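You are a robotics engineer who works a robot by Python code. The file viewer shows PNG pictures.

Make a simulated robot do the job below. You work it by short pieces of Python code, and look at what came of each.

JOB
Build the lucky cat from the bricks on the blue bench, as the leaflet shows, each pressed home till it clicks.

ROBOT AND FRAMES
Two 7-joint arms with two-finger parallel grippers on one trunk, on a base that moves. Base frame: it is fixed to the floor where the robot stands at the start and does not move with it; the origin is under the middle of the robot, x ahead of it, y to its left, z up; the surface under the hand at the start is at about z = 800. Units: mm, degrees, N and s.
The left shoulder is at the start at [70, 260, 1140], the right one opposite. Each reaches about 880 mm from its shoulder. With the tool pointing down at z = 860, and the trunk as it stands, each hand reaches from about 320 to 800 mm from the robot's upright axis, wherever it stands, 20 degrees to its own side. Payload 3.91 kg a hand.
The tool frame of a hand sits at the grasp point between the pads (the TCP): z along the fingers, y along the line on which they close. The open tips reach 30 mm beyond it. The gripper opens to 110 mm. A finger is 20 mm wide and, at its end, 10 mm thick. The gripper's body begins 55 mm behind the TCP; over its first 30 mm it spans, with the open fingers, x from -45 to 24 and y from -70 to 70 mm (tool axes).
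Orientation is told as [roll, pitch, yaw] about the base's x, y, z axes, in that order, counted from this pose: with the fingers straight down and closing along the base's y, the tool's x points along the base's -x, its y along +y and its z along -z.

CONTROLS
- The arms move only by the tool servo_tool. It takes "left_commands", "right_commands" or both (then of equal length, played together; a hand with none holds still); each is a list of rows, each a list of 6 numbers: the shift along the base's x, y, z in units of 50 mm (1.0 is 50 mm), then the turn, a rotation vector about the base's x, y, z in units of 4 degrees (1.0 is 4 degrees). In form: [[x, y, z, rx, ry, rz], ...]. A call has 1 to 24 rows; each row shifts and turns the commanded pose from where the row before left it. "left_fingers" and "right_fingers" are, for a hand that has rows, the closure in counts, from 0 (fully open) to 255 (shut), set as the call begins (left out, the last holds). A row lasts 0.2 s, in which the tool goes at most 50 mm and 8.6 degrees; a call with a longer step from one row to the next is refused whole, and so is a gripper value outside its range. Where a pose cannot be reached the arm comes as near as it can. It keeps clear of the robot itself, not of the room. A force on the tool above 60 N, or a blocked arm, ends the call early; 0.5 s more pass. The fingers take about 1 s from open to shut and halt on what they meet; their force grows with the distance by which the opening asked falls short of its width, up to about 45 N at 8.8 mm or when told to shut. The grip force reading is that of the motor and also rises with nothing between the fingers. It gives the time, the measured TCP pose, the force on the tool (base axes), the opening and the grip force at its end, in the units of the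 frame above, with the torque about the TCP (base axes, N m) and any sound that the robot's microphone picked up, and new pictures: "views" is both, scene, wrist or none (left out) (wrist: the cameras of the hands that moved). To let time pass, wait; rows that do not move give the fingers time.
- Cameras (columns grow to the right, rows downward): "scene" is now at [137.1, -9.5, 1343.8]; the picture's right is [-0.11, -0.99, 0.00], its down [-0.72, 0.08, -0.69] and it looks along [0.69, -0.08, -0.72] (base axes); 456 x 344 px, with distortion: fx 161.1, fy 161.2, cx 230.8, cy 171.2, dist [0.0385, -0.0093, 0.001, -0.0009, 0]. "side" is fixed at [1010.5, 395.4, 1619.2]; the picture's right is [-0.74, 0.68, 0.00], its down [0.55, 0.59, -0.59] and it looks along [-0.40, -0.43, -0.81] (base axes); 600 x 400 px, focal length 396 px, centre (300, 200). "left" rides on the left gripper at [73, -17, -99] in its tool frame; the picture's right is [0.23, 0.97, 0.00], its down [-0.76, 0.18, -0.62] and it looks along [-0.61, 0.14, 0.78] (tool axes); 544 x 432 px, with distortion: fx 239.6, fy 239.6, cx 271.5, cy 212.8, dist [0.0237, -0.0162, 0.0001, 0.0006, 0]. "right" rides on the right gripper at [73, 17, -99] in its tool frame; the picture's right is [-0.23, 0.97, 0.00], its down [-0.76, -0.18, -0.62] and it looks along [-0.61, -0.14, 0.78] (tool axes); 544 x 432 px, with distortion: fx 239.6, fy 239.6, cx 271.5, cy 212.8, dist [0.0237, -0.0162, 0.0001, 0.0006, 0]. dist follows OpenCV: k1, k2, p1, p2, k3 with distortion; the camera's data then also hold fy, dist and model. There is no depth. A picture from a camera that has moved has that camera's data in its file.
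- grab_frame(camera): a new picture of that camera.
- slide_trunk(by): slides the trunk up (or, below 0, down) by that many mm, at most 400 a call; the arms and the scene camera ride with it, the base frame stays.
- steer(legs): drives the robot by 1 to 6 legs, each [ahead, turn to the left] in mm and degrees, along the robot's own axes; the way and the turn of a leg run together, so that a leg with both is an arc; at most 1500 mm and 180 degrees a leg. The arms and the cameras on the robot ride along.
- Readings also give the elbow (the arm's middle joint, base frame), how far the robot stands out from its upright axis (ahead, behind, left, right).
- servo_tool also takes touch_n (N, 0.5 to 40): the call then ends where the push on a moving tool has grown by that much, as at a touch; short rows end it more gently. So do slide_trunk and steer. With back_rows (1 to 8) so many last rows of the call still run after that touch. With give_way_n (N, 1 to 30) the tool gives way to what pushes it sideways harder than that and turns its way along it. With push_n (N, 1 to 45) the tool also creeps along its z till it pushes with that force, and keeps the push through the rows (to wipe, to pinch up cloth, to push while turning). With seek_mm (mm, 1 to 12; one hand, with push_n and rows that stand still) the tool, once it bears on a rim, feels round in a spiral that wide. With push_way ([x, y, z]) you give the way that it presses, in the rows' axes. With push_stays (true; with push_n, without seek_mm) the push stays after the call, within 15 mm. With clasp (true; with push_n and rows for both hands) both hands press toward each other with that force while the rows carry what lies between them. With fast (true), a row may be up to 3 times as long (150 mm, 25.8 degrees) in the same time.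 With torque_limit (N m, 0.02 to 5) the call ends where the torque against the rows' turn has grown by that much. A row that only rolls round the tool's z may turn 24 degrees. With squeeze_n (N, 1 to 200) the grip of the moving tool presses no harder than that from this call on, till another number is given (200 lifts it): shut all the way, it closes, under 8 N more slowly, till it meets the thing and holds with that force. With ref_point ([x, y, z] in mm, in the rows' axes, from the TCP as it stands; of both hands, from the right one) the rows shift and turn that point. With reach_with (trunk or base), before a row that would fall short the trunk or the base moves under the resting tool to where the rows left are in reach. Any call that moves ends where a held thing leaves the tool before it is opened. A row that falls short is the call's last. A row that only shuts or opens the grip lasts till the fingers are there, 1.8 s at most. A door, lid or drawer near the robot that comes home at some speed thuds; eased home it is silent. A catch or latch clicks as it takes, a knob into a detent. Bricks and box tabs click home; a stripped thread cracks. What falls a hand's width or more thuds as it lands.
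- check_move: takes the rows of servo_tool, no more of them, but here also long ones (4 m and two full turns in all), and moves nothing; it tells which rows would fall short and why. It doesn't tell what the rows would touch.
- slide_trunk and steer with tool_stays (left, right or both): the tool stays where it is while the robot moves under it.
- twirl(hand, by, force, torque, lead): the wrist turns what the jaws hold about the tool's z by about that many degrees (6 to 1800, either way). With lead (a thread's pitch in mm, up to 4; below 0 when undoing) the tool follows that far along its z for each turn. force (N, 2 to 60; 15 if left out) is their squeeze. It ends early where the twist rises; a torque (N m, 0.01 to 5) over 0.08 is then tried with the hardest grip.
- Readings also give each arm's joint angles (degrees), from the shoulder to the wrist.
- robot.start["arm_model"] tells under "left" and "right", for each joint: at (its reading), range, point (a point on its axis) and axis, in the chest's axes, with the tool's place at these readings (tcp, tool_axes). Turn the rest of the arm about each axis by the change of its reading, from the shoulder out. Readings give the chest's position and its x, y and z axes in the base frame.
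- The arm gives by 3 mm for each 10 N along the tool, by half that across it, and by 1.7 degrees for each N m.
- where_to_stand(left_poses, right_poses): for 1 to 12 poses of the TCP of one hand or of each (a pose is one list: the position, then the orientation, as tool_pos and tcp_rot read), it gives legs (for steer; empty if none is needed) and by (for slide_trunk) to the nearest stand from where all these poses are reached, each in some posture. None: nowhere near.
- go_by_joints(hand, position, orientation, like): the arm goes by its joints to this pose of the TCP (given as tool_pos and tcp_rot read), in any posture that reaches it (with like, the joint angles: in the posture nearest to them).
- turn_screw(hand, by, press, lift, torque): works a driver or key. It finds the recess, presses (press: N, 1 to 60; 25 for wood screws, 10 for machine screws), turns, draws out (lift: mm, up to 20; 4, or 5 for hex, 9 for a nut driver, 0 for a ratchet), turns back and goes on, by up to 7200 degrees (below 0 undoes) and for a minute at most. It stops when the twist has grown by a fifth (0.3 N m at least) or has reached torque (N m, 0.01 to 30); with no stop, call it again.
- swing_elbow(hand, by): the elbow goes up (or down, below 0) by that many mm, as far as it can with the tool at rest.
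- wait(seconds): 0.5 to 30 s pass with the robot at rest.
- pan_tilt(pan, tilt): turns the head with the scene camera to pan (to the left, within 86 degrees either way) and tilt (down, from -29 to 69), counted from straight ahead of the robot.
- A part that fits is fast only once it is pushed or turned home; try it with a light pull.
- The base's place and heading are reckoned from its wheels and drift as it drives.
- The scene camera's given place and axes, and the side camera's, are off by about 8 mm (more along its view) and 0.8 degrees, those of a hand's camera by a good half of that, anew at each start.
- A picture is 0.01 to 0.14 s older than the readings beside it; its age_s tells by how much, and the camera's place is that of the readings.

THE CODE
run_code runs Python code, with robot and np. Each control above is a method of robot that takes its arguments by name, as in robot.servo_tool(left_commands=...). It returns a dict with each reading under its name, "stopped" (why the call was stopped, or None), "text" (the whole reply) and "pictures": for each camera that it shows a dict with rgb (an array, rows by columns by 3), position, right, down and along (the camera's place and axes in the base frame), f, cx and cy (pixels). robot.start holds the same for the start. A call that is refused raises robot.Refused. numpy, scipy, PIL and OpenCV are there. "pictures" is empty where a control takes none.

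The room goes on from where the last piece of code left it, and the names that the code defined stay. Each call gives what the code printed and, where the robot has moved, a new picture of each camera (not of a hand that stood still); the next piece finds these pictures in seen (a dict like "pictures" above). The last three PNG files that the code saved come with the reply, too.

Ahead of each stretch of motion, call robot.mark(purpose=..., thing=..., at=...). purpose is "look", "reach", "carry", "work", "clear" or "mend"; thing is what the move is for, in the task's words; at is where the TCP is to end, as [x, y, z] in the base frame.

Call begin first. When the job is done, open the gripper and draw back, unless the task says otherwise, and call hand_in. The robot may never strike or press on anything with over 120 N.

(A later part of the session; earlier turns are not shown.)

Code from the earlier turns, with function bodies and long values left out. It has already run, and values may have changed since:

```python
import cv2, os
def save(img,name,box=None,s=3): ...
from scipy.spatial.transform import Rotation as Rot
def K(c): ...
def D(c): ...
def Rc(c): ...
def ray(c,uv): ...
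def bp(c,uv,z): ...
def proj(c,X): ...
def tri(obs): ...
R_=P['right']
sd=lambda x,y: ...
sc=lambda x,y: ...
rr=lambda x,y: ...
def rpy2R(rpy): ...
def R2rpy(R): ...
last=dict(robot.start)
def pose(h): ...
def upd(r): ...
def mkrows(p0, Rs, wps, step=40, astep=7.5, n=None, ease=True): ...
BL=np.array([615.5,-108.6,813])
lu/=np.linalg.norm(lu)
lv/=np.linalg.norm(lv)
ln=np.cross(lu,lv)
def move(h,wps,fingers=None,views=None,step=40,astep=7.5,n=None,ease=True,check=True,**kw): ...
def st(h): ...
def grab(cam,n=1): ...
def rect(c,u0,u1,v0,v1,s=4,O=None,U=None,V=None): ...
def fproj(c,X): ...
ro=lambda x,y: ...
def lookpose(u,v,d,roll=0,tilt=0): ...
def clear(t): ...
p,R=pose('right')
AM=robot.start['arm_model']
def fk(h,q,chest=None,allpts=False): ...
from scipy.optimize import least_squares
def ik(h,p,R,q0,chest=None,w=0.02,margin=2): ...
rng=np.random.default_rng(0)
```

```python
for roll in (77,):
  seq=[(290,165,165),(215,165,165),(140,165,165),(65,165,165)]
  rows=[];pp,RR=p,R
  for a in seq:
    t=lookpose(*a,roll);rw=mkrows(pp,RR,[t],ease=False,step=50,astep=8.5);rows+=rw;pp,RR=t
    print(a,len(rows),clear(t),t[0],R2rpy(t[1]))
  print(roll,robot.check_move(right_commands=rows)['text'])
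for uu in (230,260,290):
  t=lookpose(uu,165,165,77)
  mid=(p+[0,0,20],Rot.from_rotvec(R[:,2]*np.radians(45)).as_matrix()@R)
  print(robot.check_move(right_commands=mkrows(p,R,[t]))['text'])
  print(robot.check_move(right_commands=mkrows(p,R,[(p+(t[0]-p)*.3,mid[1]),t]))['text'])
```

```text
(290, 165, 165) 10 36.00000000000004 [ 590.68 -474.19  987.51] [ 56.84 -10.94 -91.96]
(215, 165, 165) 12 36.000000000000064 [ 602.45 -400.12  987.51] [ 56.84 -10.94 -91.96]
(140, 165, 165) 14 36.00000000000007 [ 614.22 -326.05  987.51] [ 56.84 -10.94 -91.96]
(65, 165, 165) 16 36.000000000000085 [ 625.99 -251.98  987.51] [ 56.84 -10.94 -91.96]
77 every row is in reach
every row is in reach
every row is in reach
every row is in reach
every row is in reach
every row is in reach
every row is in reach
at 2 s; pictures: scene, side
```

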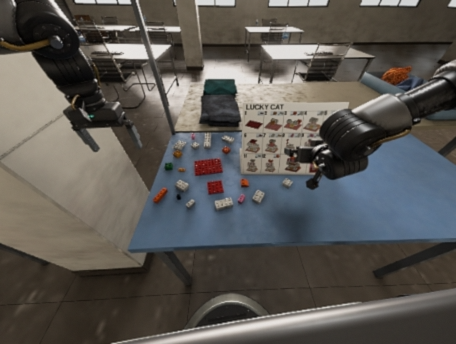

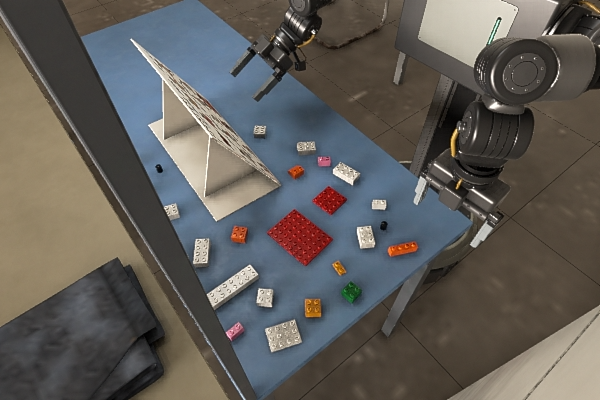

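```python
t=lookpose(305,170,165,77)
robot.mark(purpose='look',thing='leaflet',at=[float(x) for x in t[0]])
r=move('right',[t]);st('right')
lf1=grab('right',8)
save(rect(lf1,290,400,170,275,9),'a.png',None,1)
save(rect(lf1,290,400,80,185,9),'b.png',None,1)
```

```text
right t 5.3 pos [591.3, -489.2, 991.3] rot [56.4, -10.9, -92.1] F [0.6, 0.7, 0.1] M [0.0, 0.03, 0.0] w 109.7 gf 0.0 q [116.7, 74.2, -120.7, 115.9, -39.4, -36.5, -157.2]
at 5 s; pictures: scene, right, side, a.png, b.png
```

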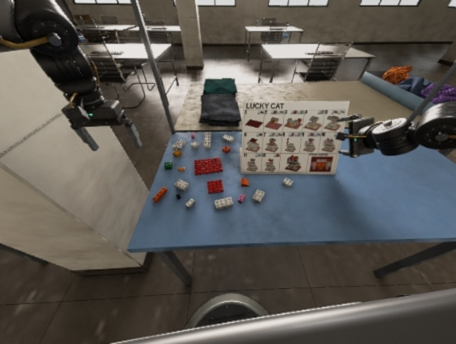

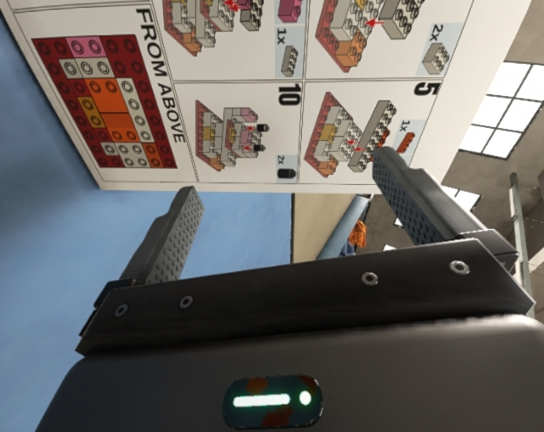

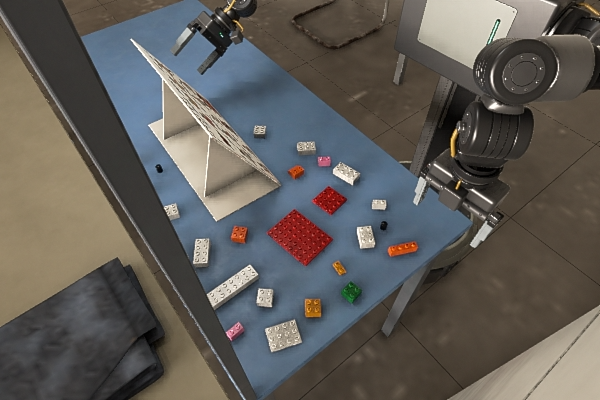

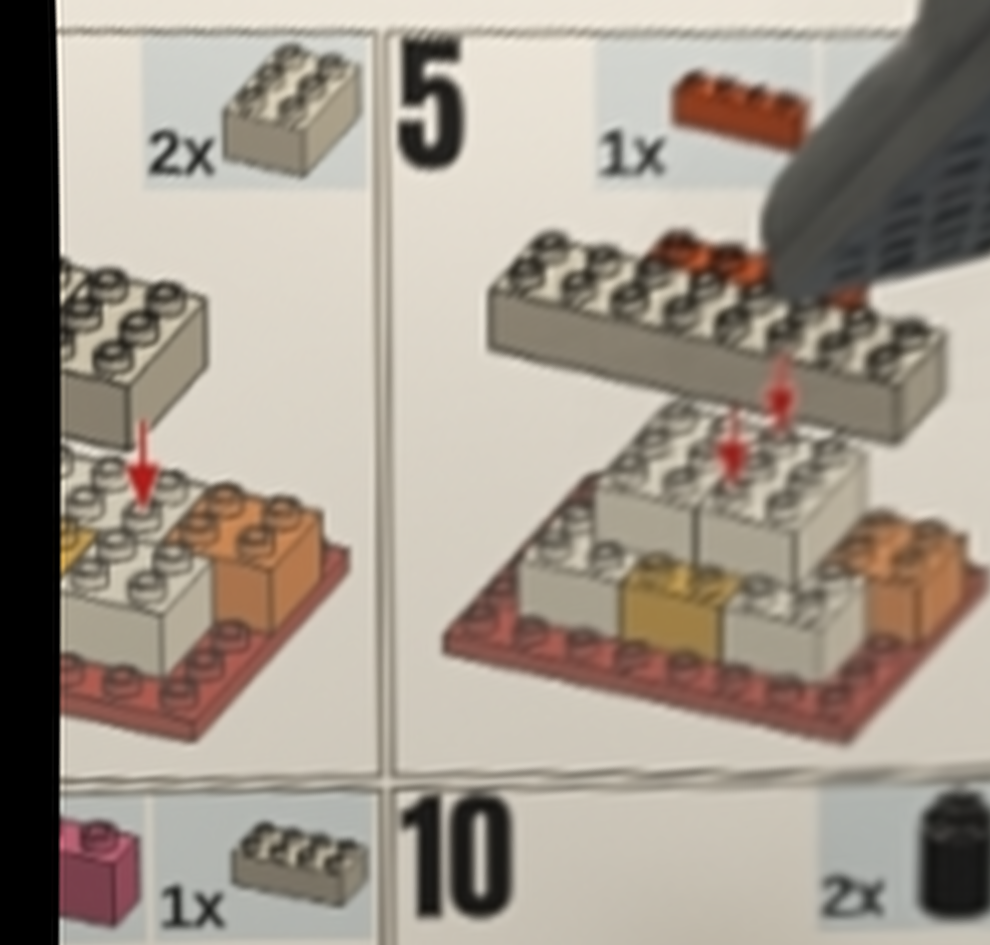

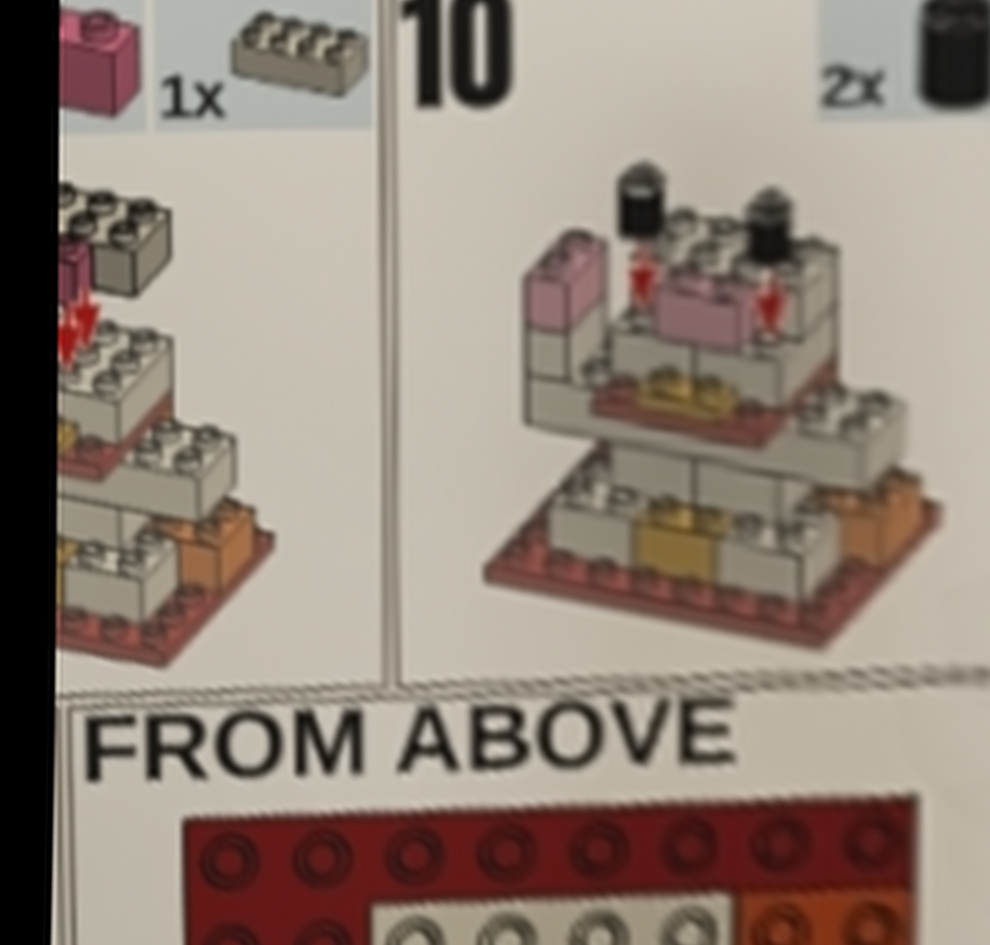

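```python
t=lookpose(180,178,160,77)
robot.mark(purpose='look',thing='leaflet',at=[float(x) for x in t[0]])
r=move('right',[t]);st('right')
lf2=grab('right',8)
save(rect(lf2,170,340,175,275,8),'a.png',None,1)
save(rect(lf2,170,340,85,185,8),'b.png',None,1)
save(rect(lf2,170,400,0,105,6),'c.png',None,1)
```

```text
right t 6.7 pos [620.7, -368.0, 994.4] rot [57.0, -10.9, -91.7] F [-0.4, -0.4, -0.2] M [0.01, -0.01, 0.0] w 109.7 gf 0.0 q [114.6, 53.2, -119.7, 119.0, -52.3, -46.1, -129.4]
at 7 s; pictures: scene, right, side, a.png, b.png, c.png
```

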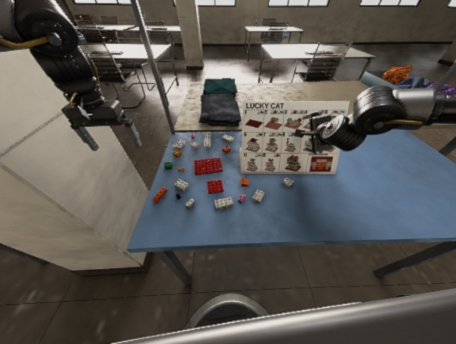

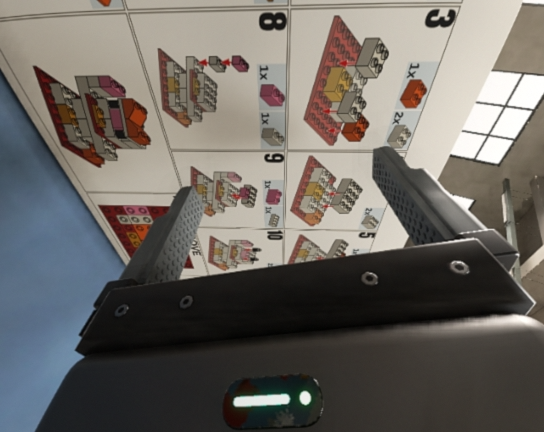

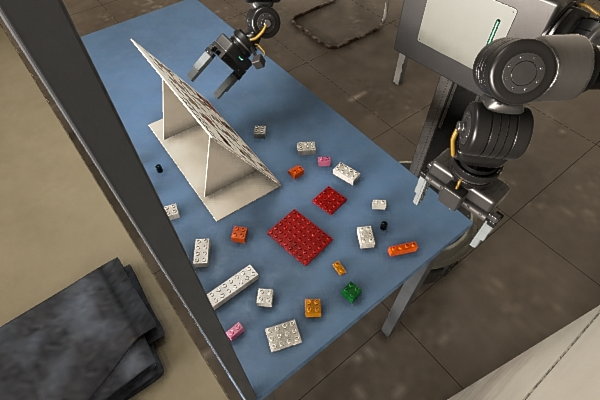

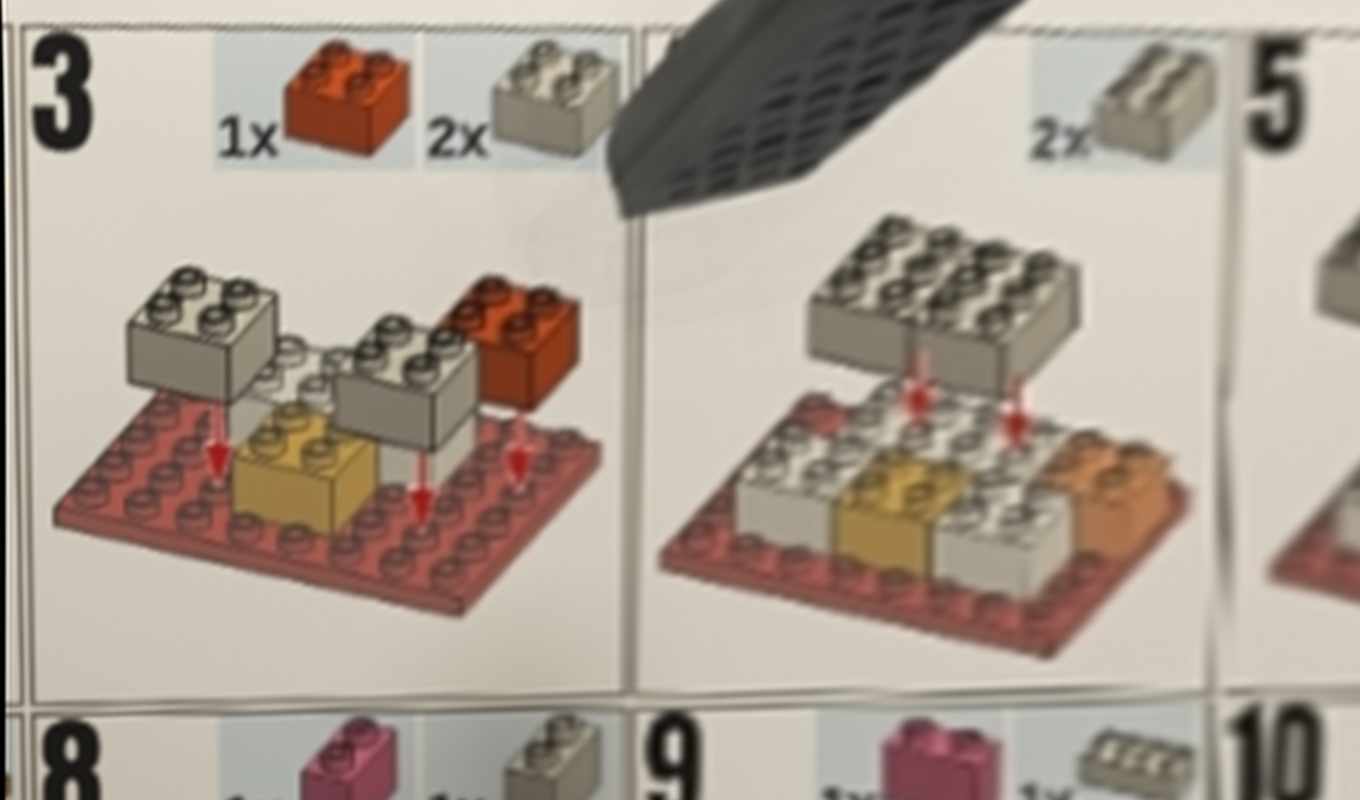

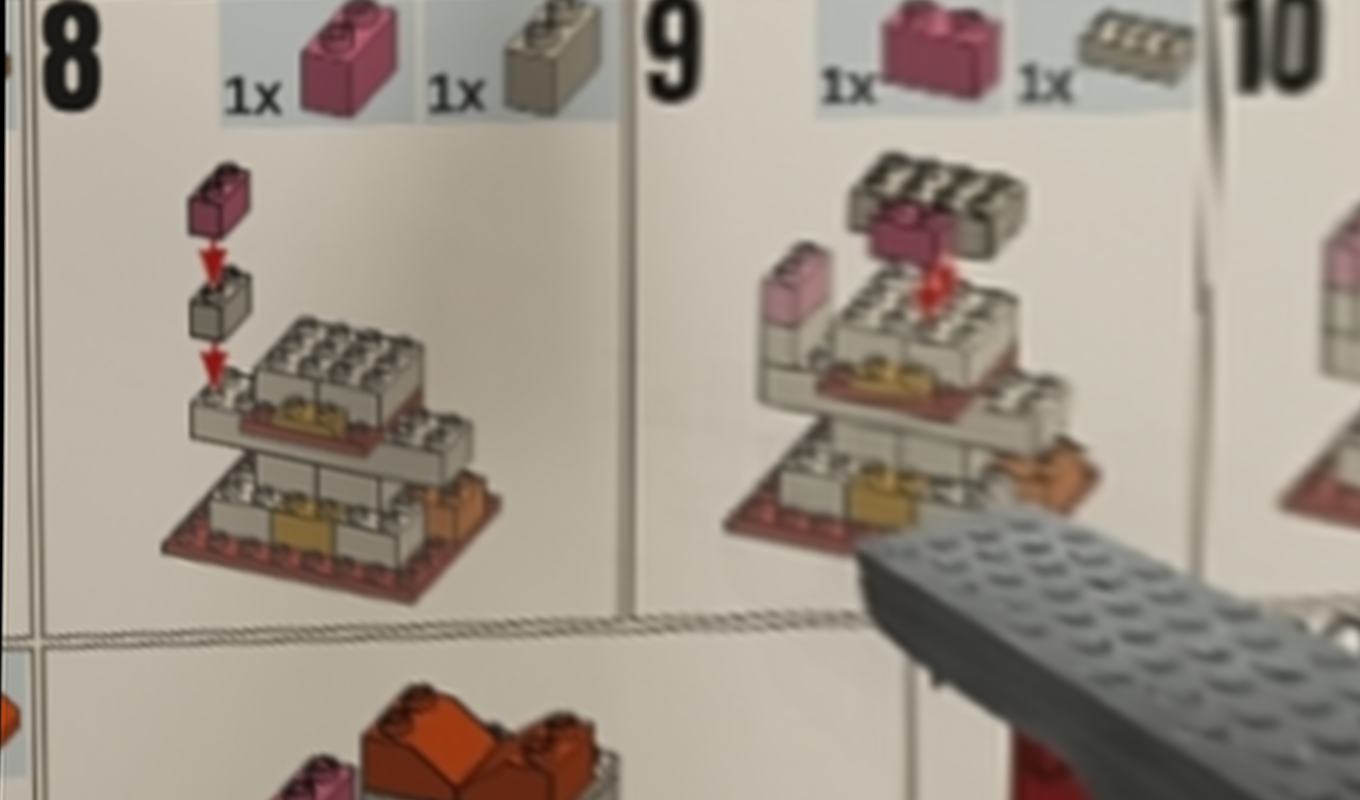

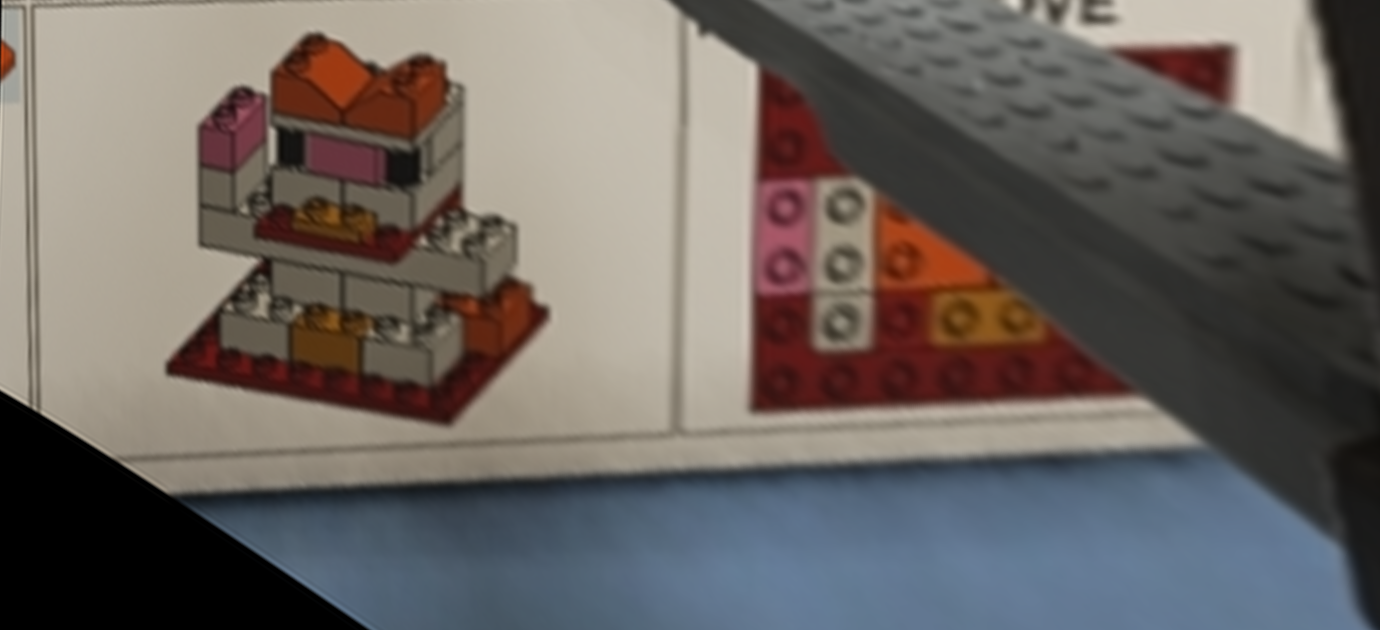

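```python
t=lookpose(25,166,162,77)
robot.mark(purpose='look',thing='leaflet',at=[float(x) for x in t[0]])
r=move('right',[t]);st('right')
lf3=grab('right',8)
save(rect(lf3,10,180,175,275,8),'a.png',None,1)
save(rect(lf3,10,180,85,185,8),'b.png',None,1)
save(rect(lf3,10,180,0,105,8),'c.png',None,1)
```

```text
right t 8.2 pos [631.4, -211.3, 988.9] rot [57.1, -10.8, -92.1] F [-0.1, 0.4, 0.6] M [-0.04, -0.01, 0.01] w 109.7 gf 0.1 q [114.0, 21.8, -120.9, 115.3, -72.6, -45.5, -89.8]
at 8 s; pictures: scene, right, side, a.png, b.png, c.png
```

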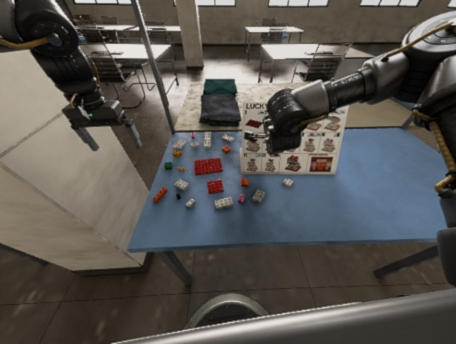

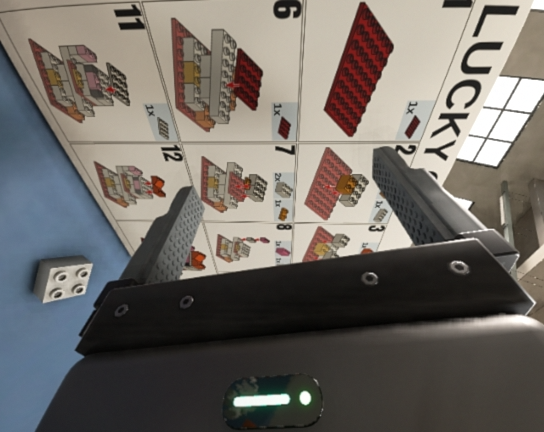

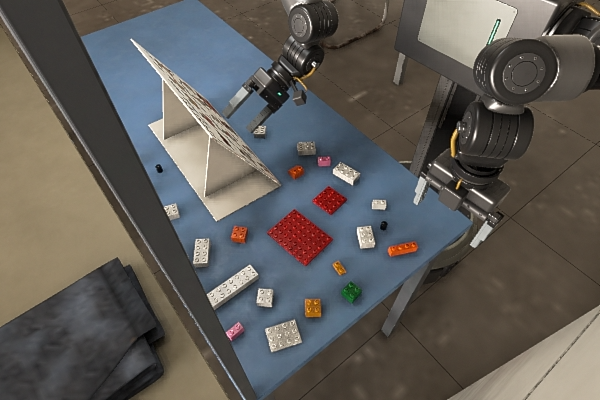

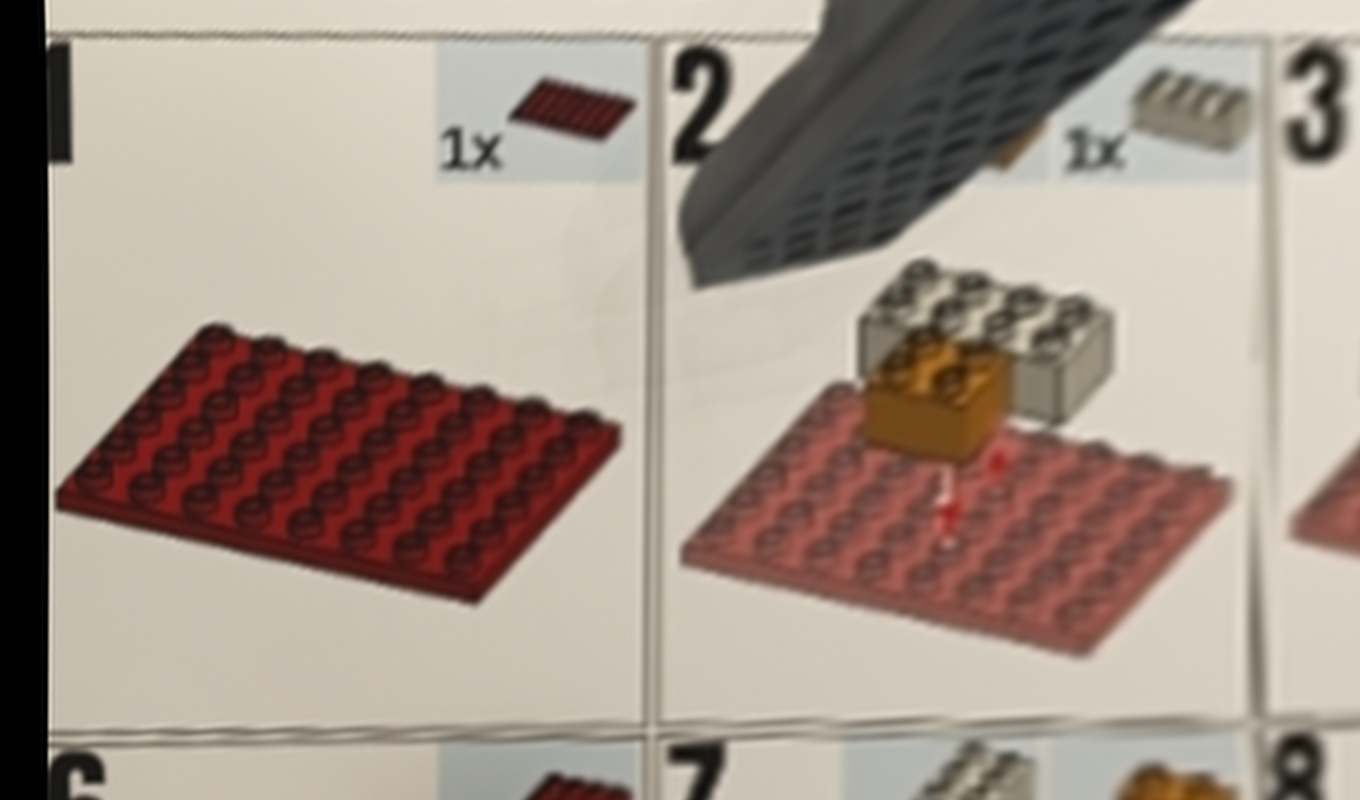

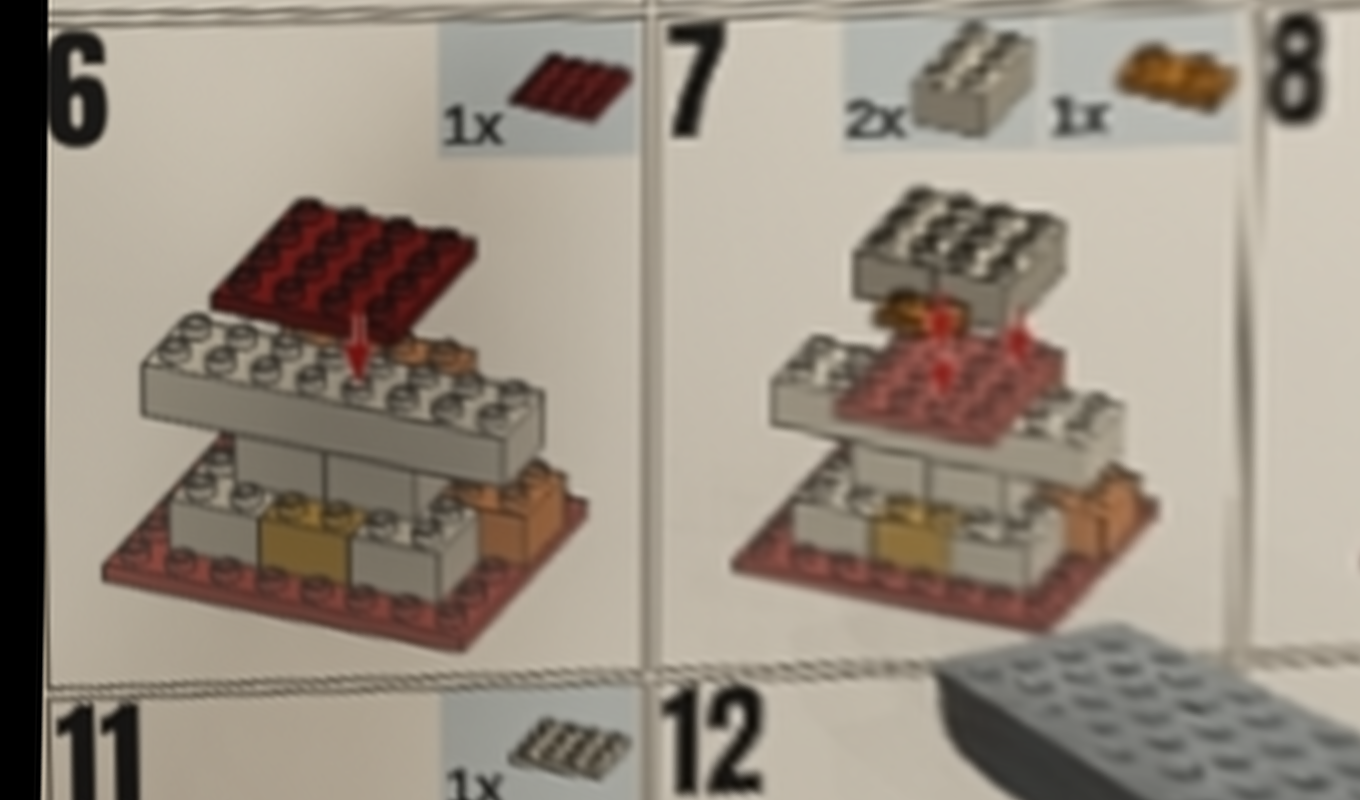

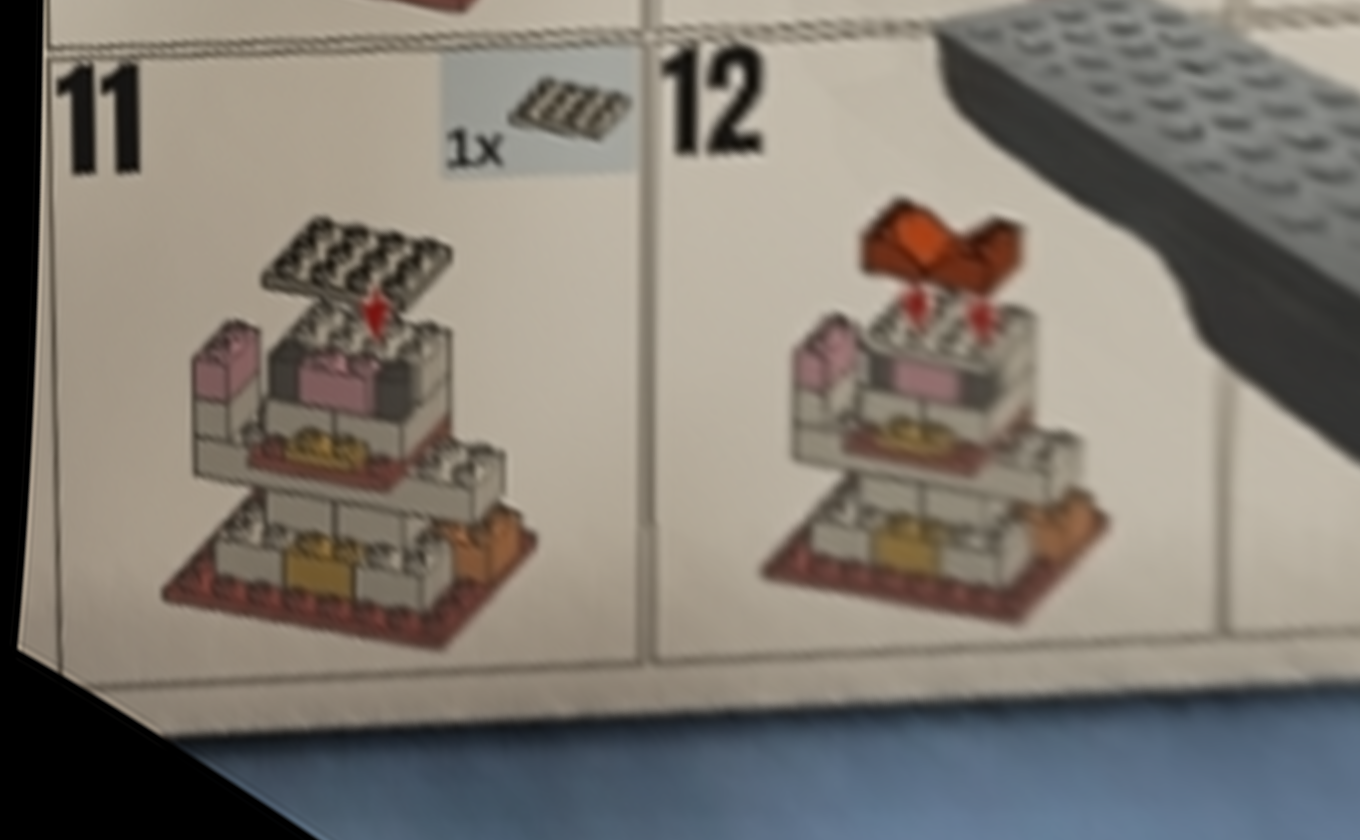

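```python
import time
print(os.cpu_count())
sd0=grab('side',10);sc2=grab('scene',10);lf_=grab('left',8)
for uv in [(128,251),(174,133),(455,240),(400,128)]: print(uv,bp(sc2,uv,805))
for uv in [(470,222),(262,398),(197,0),(85,35),(215,335)]: print(uv,bp(sd0,uv,805))
save(sd0,'a.png',(60,60,300,400),4)
save(lf_,'b.png',(0,0,300,280),4)
def top(c,x0,x1,y0,y1,z,s=2):
    return rect(c,-y1,-y0,x0,x1,s,O=np.array([0,0,z]),U=np.array([0,-1.,0]),V=np.array([1.,0,0]))
save(top(sd0,300,1050,-700,300,815,1.3),'c.png',None,1)
try:
    import numba;print('numba')
except Exception as e: print(e)
import shutil;print(shutil.which('gcc'),shutil.which('cc'),cv2.__version__)
```

```text
2
(128, 251) [341.63 284.74 805.  ]
(174, 133) [986.39 231.79 805.  ]
(455, 240) [ 266.17 -740.81  805.  ]
(400, 128) [  885.41 -1102.32   805.  ]
(470, 222) [347.22 288.56 805.  ]
(262, 398) [969.72 246.41 805.  ]
(197, 0) [  237.83 -1057.55   805.  ]
(85, 35) [  680.85 -1124.13   805.  ]
(215, 335) [966.2   91.39 805.  ]
No module named 'numba'
None None 4.12.0
at 8 s; pictures: a.png, b.png, c.png
```

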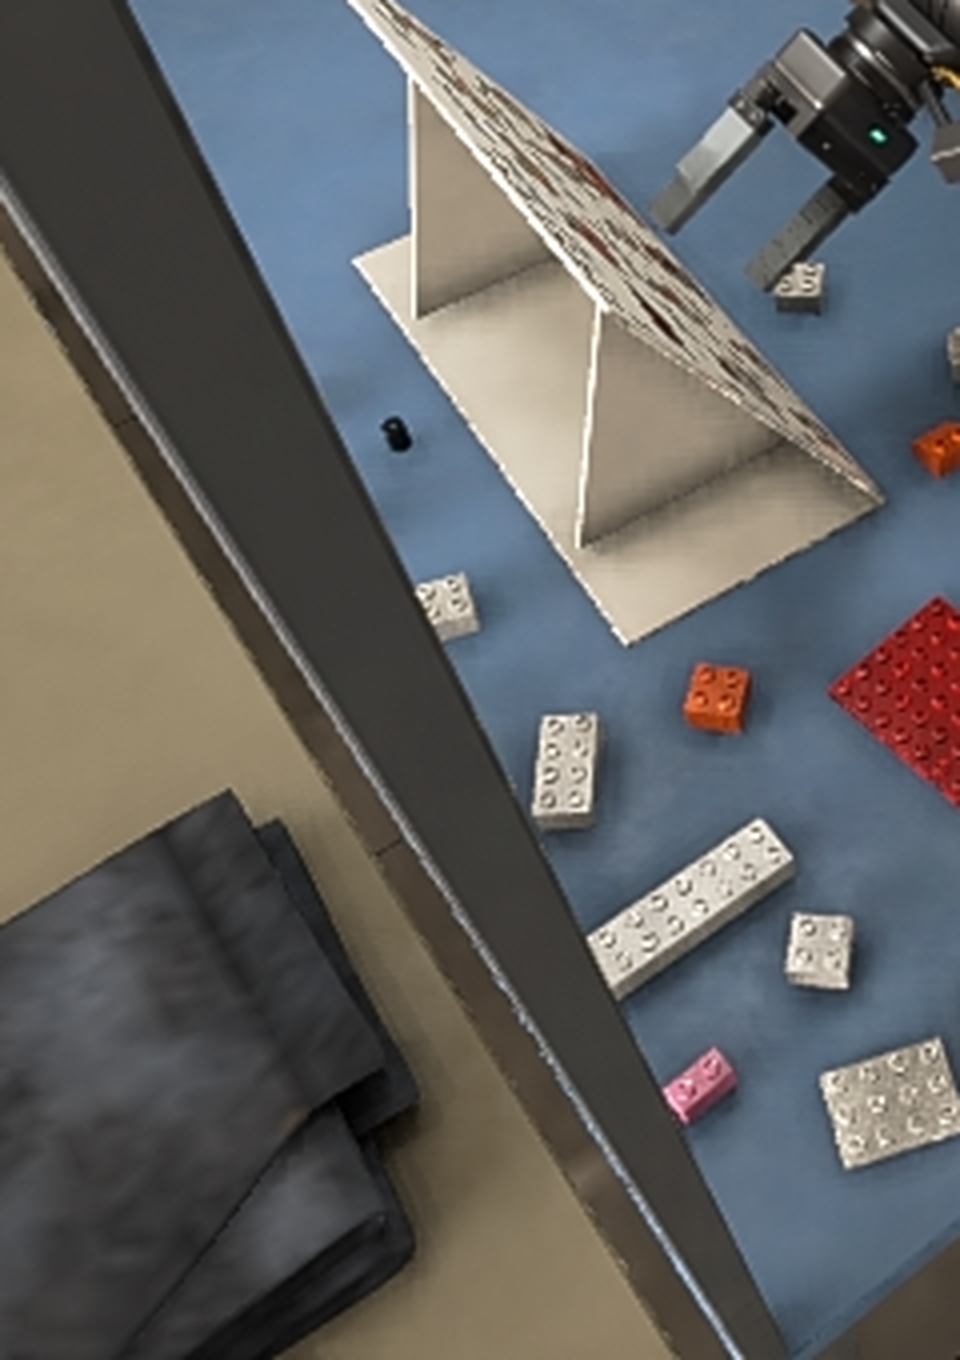

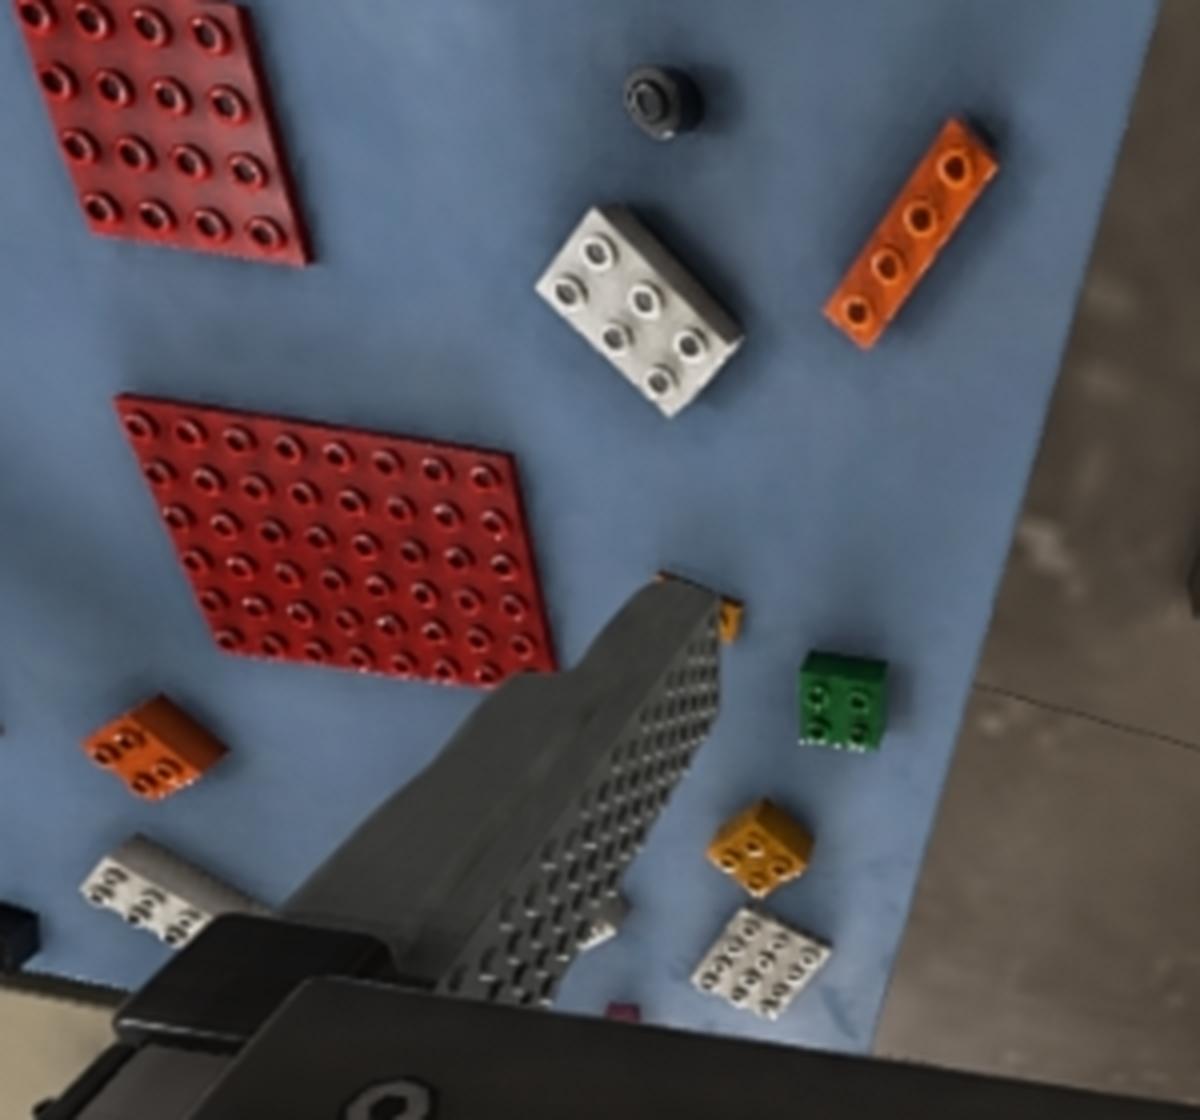

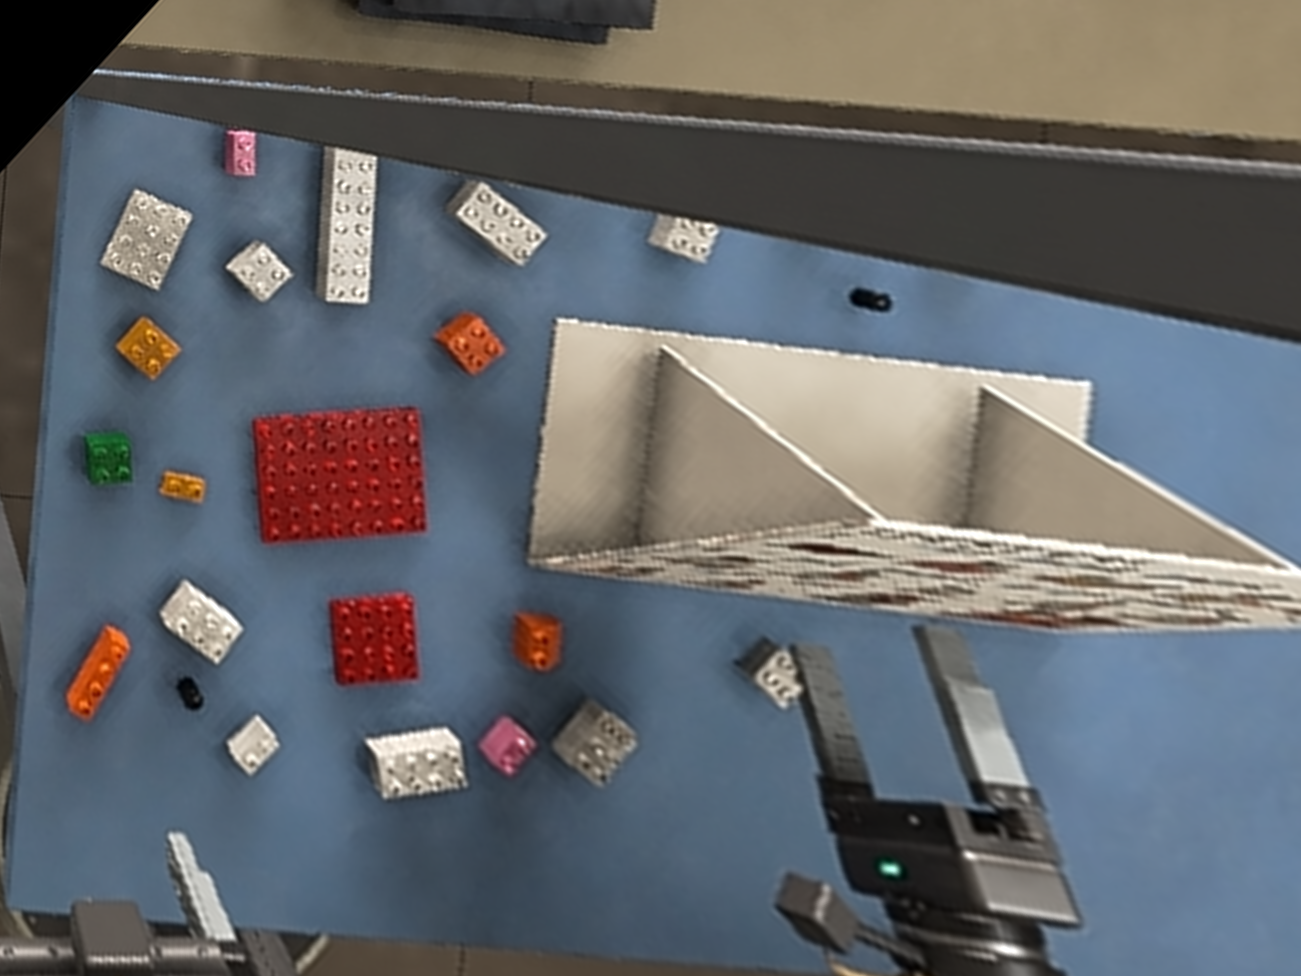

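```python
save(sc2,'a.png',(100,220,330,344),5)
save(sd0,'b.png',(330,0,600,360),3.5)
print('leg foot',bp(sc2,(188,284),0),bp(sd0,(386,335),0))
print('leg foot R',bp(sc2,(378,276),0))
print('base front',tri([(sc2,(232,293)),(R_,(287,8))]))
print('cab',bp(sc2,(146,270),0),bp(sc2,(80,274),0), bp(lf_,(298,150),0),bp(lf_,(343,47),0))
for pz in [[931,113,840],[877,-85,840],[816,-374,840],[460,-21,840]]:
    print(pz,robot.where_to_stand(left_poses=[pz+[0,0,-90]])['text'][:300])
```

```text
leg foot [383.39 255.83   0.  ] [412.39 260.06   0.  ]
leg foot R [  293.82 -1058.58     0.  ]
base front (array([279.1 , -35.91, 167.44]), [array([0.5, 0.3]), array([1. , 0.3])])
cab [502.75 559.27   0.  ] [ 535.6  1005.84    0.  ] [960.08 516.55   0.  ] [509.31 562.05   0.  ]
[931, 113, 840] legs: [[0.0, -26.6], [335.4, 0.0], [0.0, 11.6]]
by: 0.0
[877, -85, 840] legs: [[0.0, -26.6], [335.4, 0.0], [0.0, 26.6]]
by: 0.0
[816, -374, 840] legs: [[0.0, -36.9], [375.0, 0.0], [0.0, 21.9]]
by: 0.0
[460, -21, 840] legs: []
by: 0.0
at 8 s; pictures: scene, side, a.png, b.png
```

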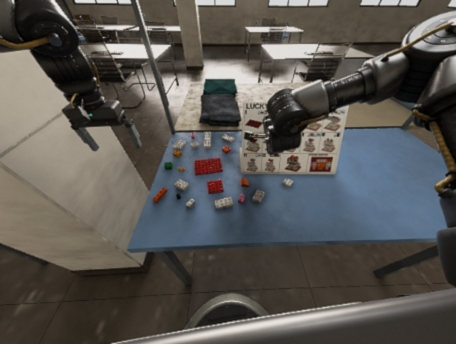

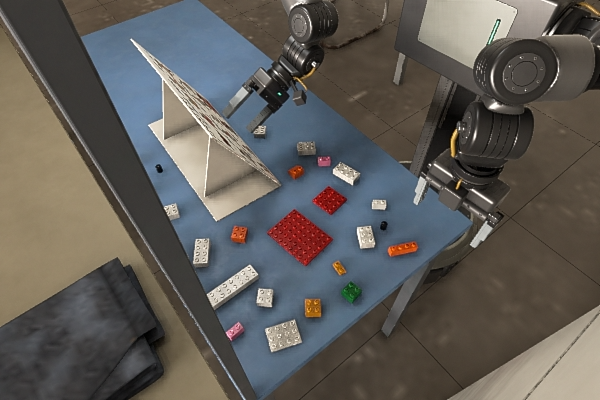

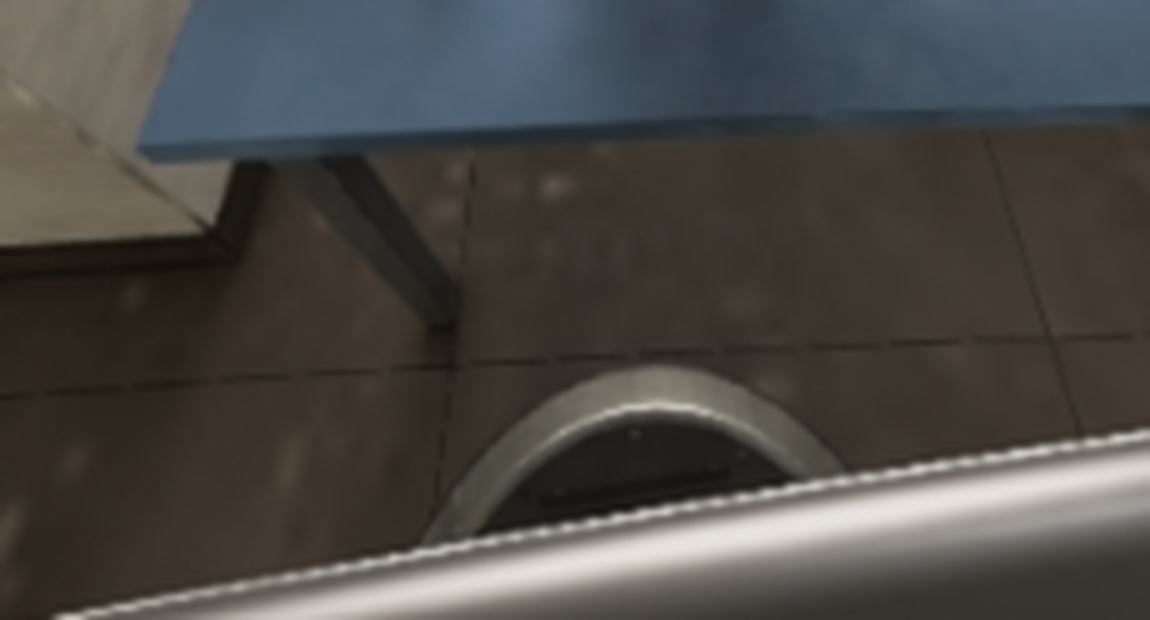

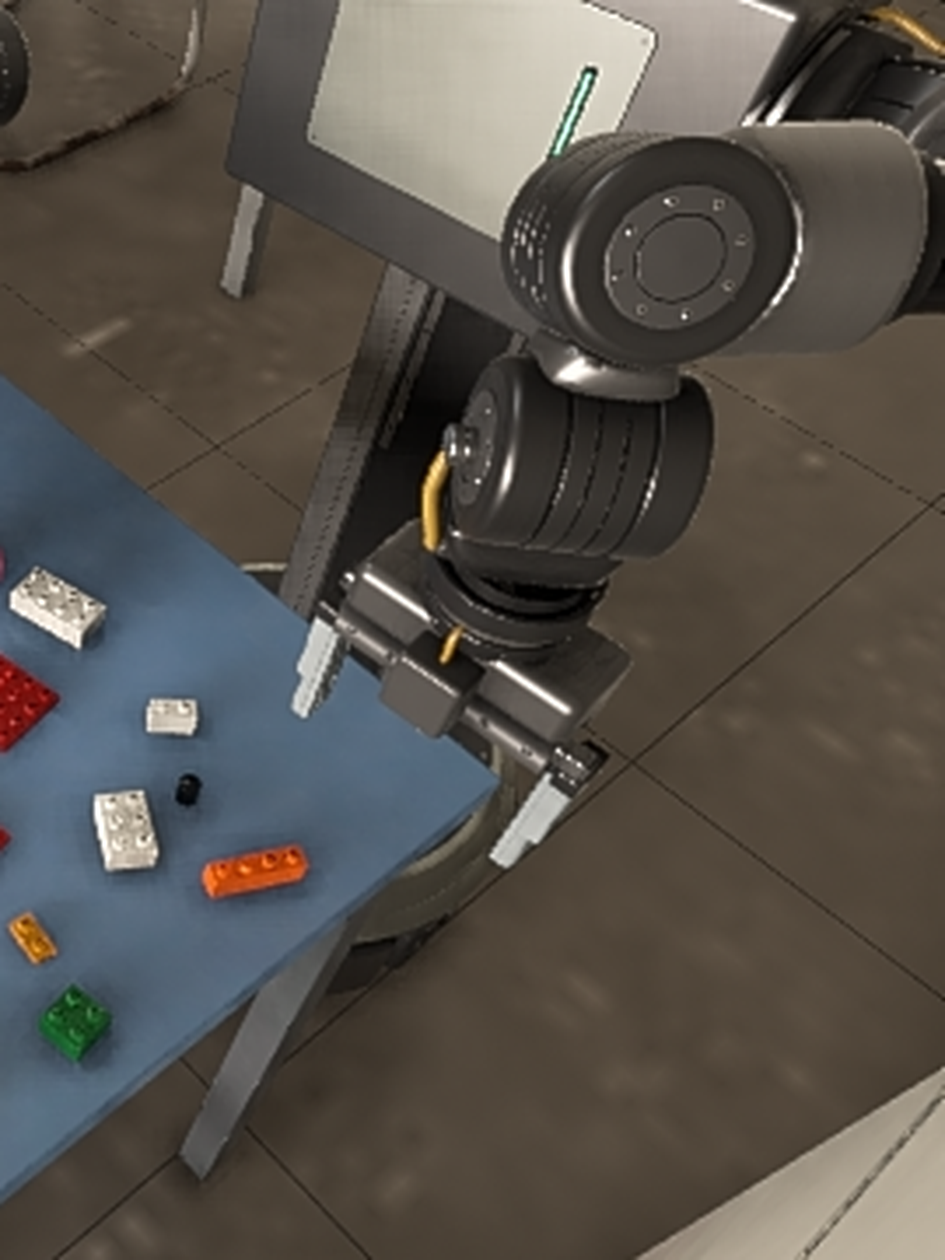

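```python
def fkq(h,q):
    m=AMn[h];R=np.eye(3);t=np.zeros(3);pts=[];ax=[]
    for i in range(7):
        a=m['axis'][i];pt=m['point'][i]
        pts.append(R@pt+t);ax.append(R@a)
        th=np.radians(q[i]-m['at'][i]);Kx=m['K'][i]
        Ri=np.eye(3)+np.sin(th)*Kx+(1-np.cos(th))*Kx@Kx
        t=t+R@(pt-Ri@pt);R=R@Ri
    return R@m['tcp']+t,R@m['T'],np.array(pts),np.array(ax)
def skew(a): return np.array([[0,-a[2],a[1]],[a[2],0,-a[0]],[-a[1],a[0],0]])
AMn={}
for h in AM:
    m=AM[h];ax=np.array(m['axis']);ax/=np.linalg.norm(ax,axis=1)[:,None]
    AMn[h]=dict(axis=ax,point=np.array(m['point']),at=m['at'],K=[skew(a) for a in ax],tcp=np.array(m['tcp']),T=np.array(m['tool_axes']).T,rg=np.array(m['range']))
def Rz(a): a=np.radians(a);return np.array([[np.cos(a),-np.sin(a),0],[np.sin(a),np.cos(a),0],[0,0,1]])
def ikq(h,p,R,q0,stand,margin=2,it=60):
    # stand = x,y,heading,chest z
    Rb=Rz(stand[2]);o=np.array([stand[0],stand[1],stand[3]])
    p=Rb.T@(np.array(p)-o);R=Rb.T@R
    rg=AMn[h]['rg'];lo=rg[:,0]+margin;hi=rg[:,1]-margin;q=np.clip(np.array(q0,float),lo,hi)
    for k in range(it):
        pp,RR,pts,ax=fkq(h,q)
        e=np.r_[p-pp,200*Rot.from_matrix(R@RR.T).as_rotvec()]
        if np.linalg.norm(e)<.3: break
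        J=np.r_[np.cross(ax,pp-pts).T,200*ax.T]
        free=np.ones(7,bool)
        for _ in range(3):
            Jf=J*free;dq=np.degrees(Jf.T@np.linalg.solve(Jf@Jf.T+100*np.eye(6),e))
            bad=((q<=lo+1e-6)&(dq<0))|((q>=hi-1e-6)&(dq>0))
            if not bad.any():break
            free&=~bad
        dq*=min(1,15/max(np.abs(dq).max(),1e-9));q=np.clip(q+dq,lo,hi)
    return q,np.linalg.norm(e),pts@Rb.T+o
qL=last['left_joint angles']
for cz in (1040,1140,1240,1340,1430):
    out=[]
    for y in (260,0,-200):
        ok=[]
        for x in range(200,900,20):
            best=min(ikq('left',[x,y,836],rpy2R([0,0,-150]),q0,(0,0,0,cz))[1] for q0 in ([124,29,-116,87,-83,29,0],[80,30,-80,60,-80,60,0],[50,10,0,60,0,-80,0]))
            if best<1: ok.append(x)
        out.append((y,(min(ok),max(ok)) if ok else None))
    print(cz,out)
```

```text
1040 [(260, (380, 760)), (0, (200, 700)), (-200, None)]
1140 [(260, (340, 740)), (0, (220, 700)), (-200, None)]
1240 [(260, (280, 720)), (0, (200, 660)), (-200, None)]
1340 [(260, (200, 680)), (0, (200, 620)), (-200, (200, 200))]
1430 [(260, (200, 620)), (0, (200, 560)), (-200, None)]
at 8 s; pictures: none, as the robot has not moved
```

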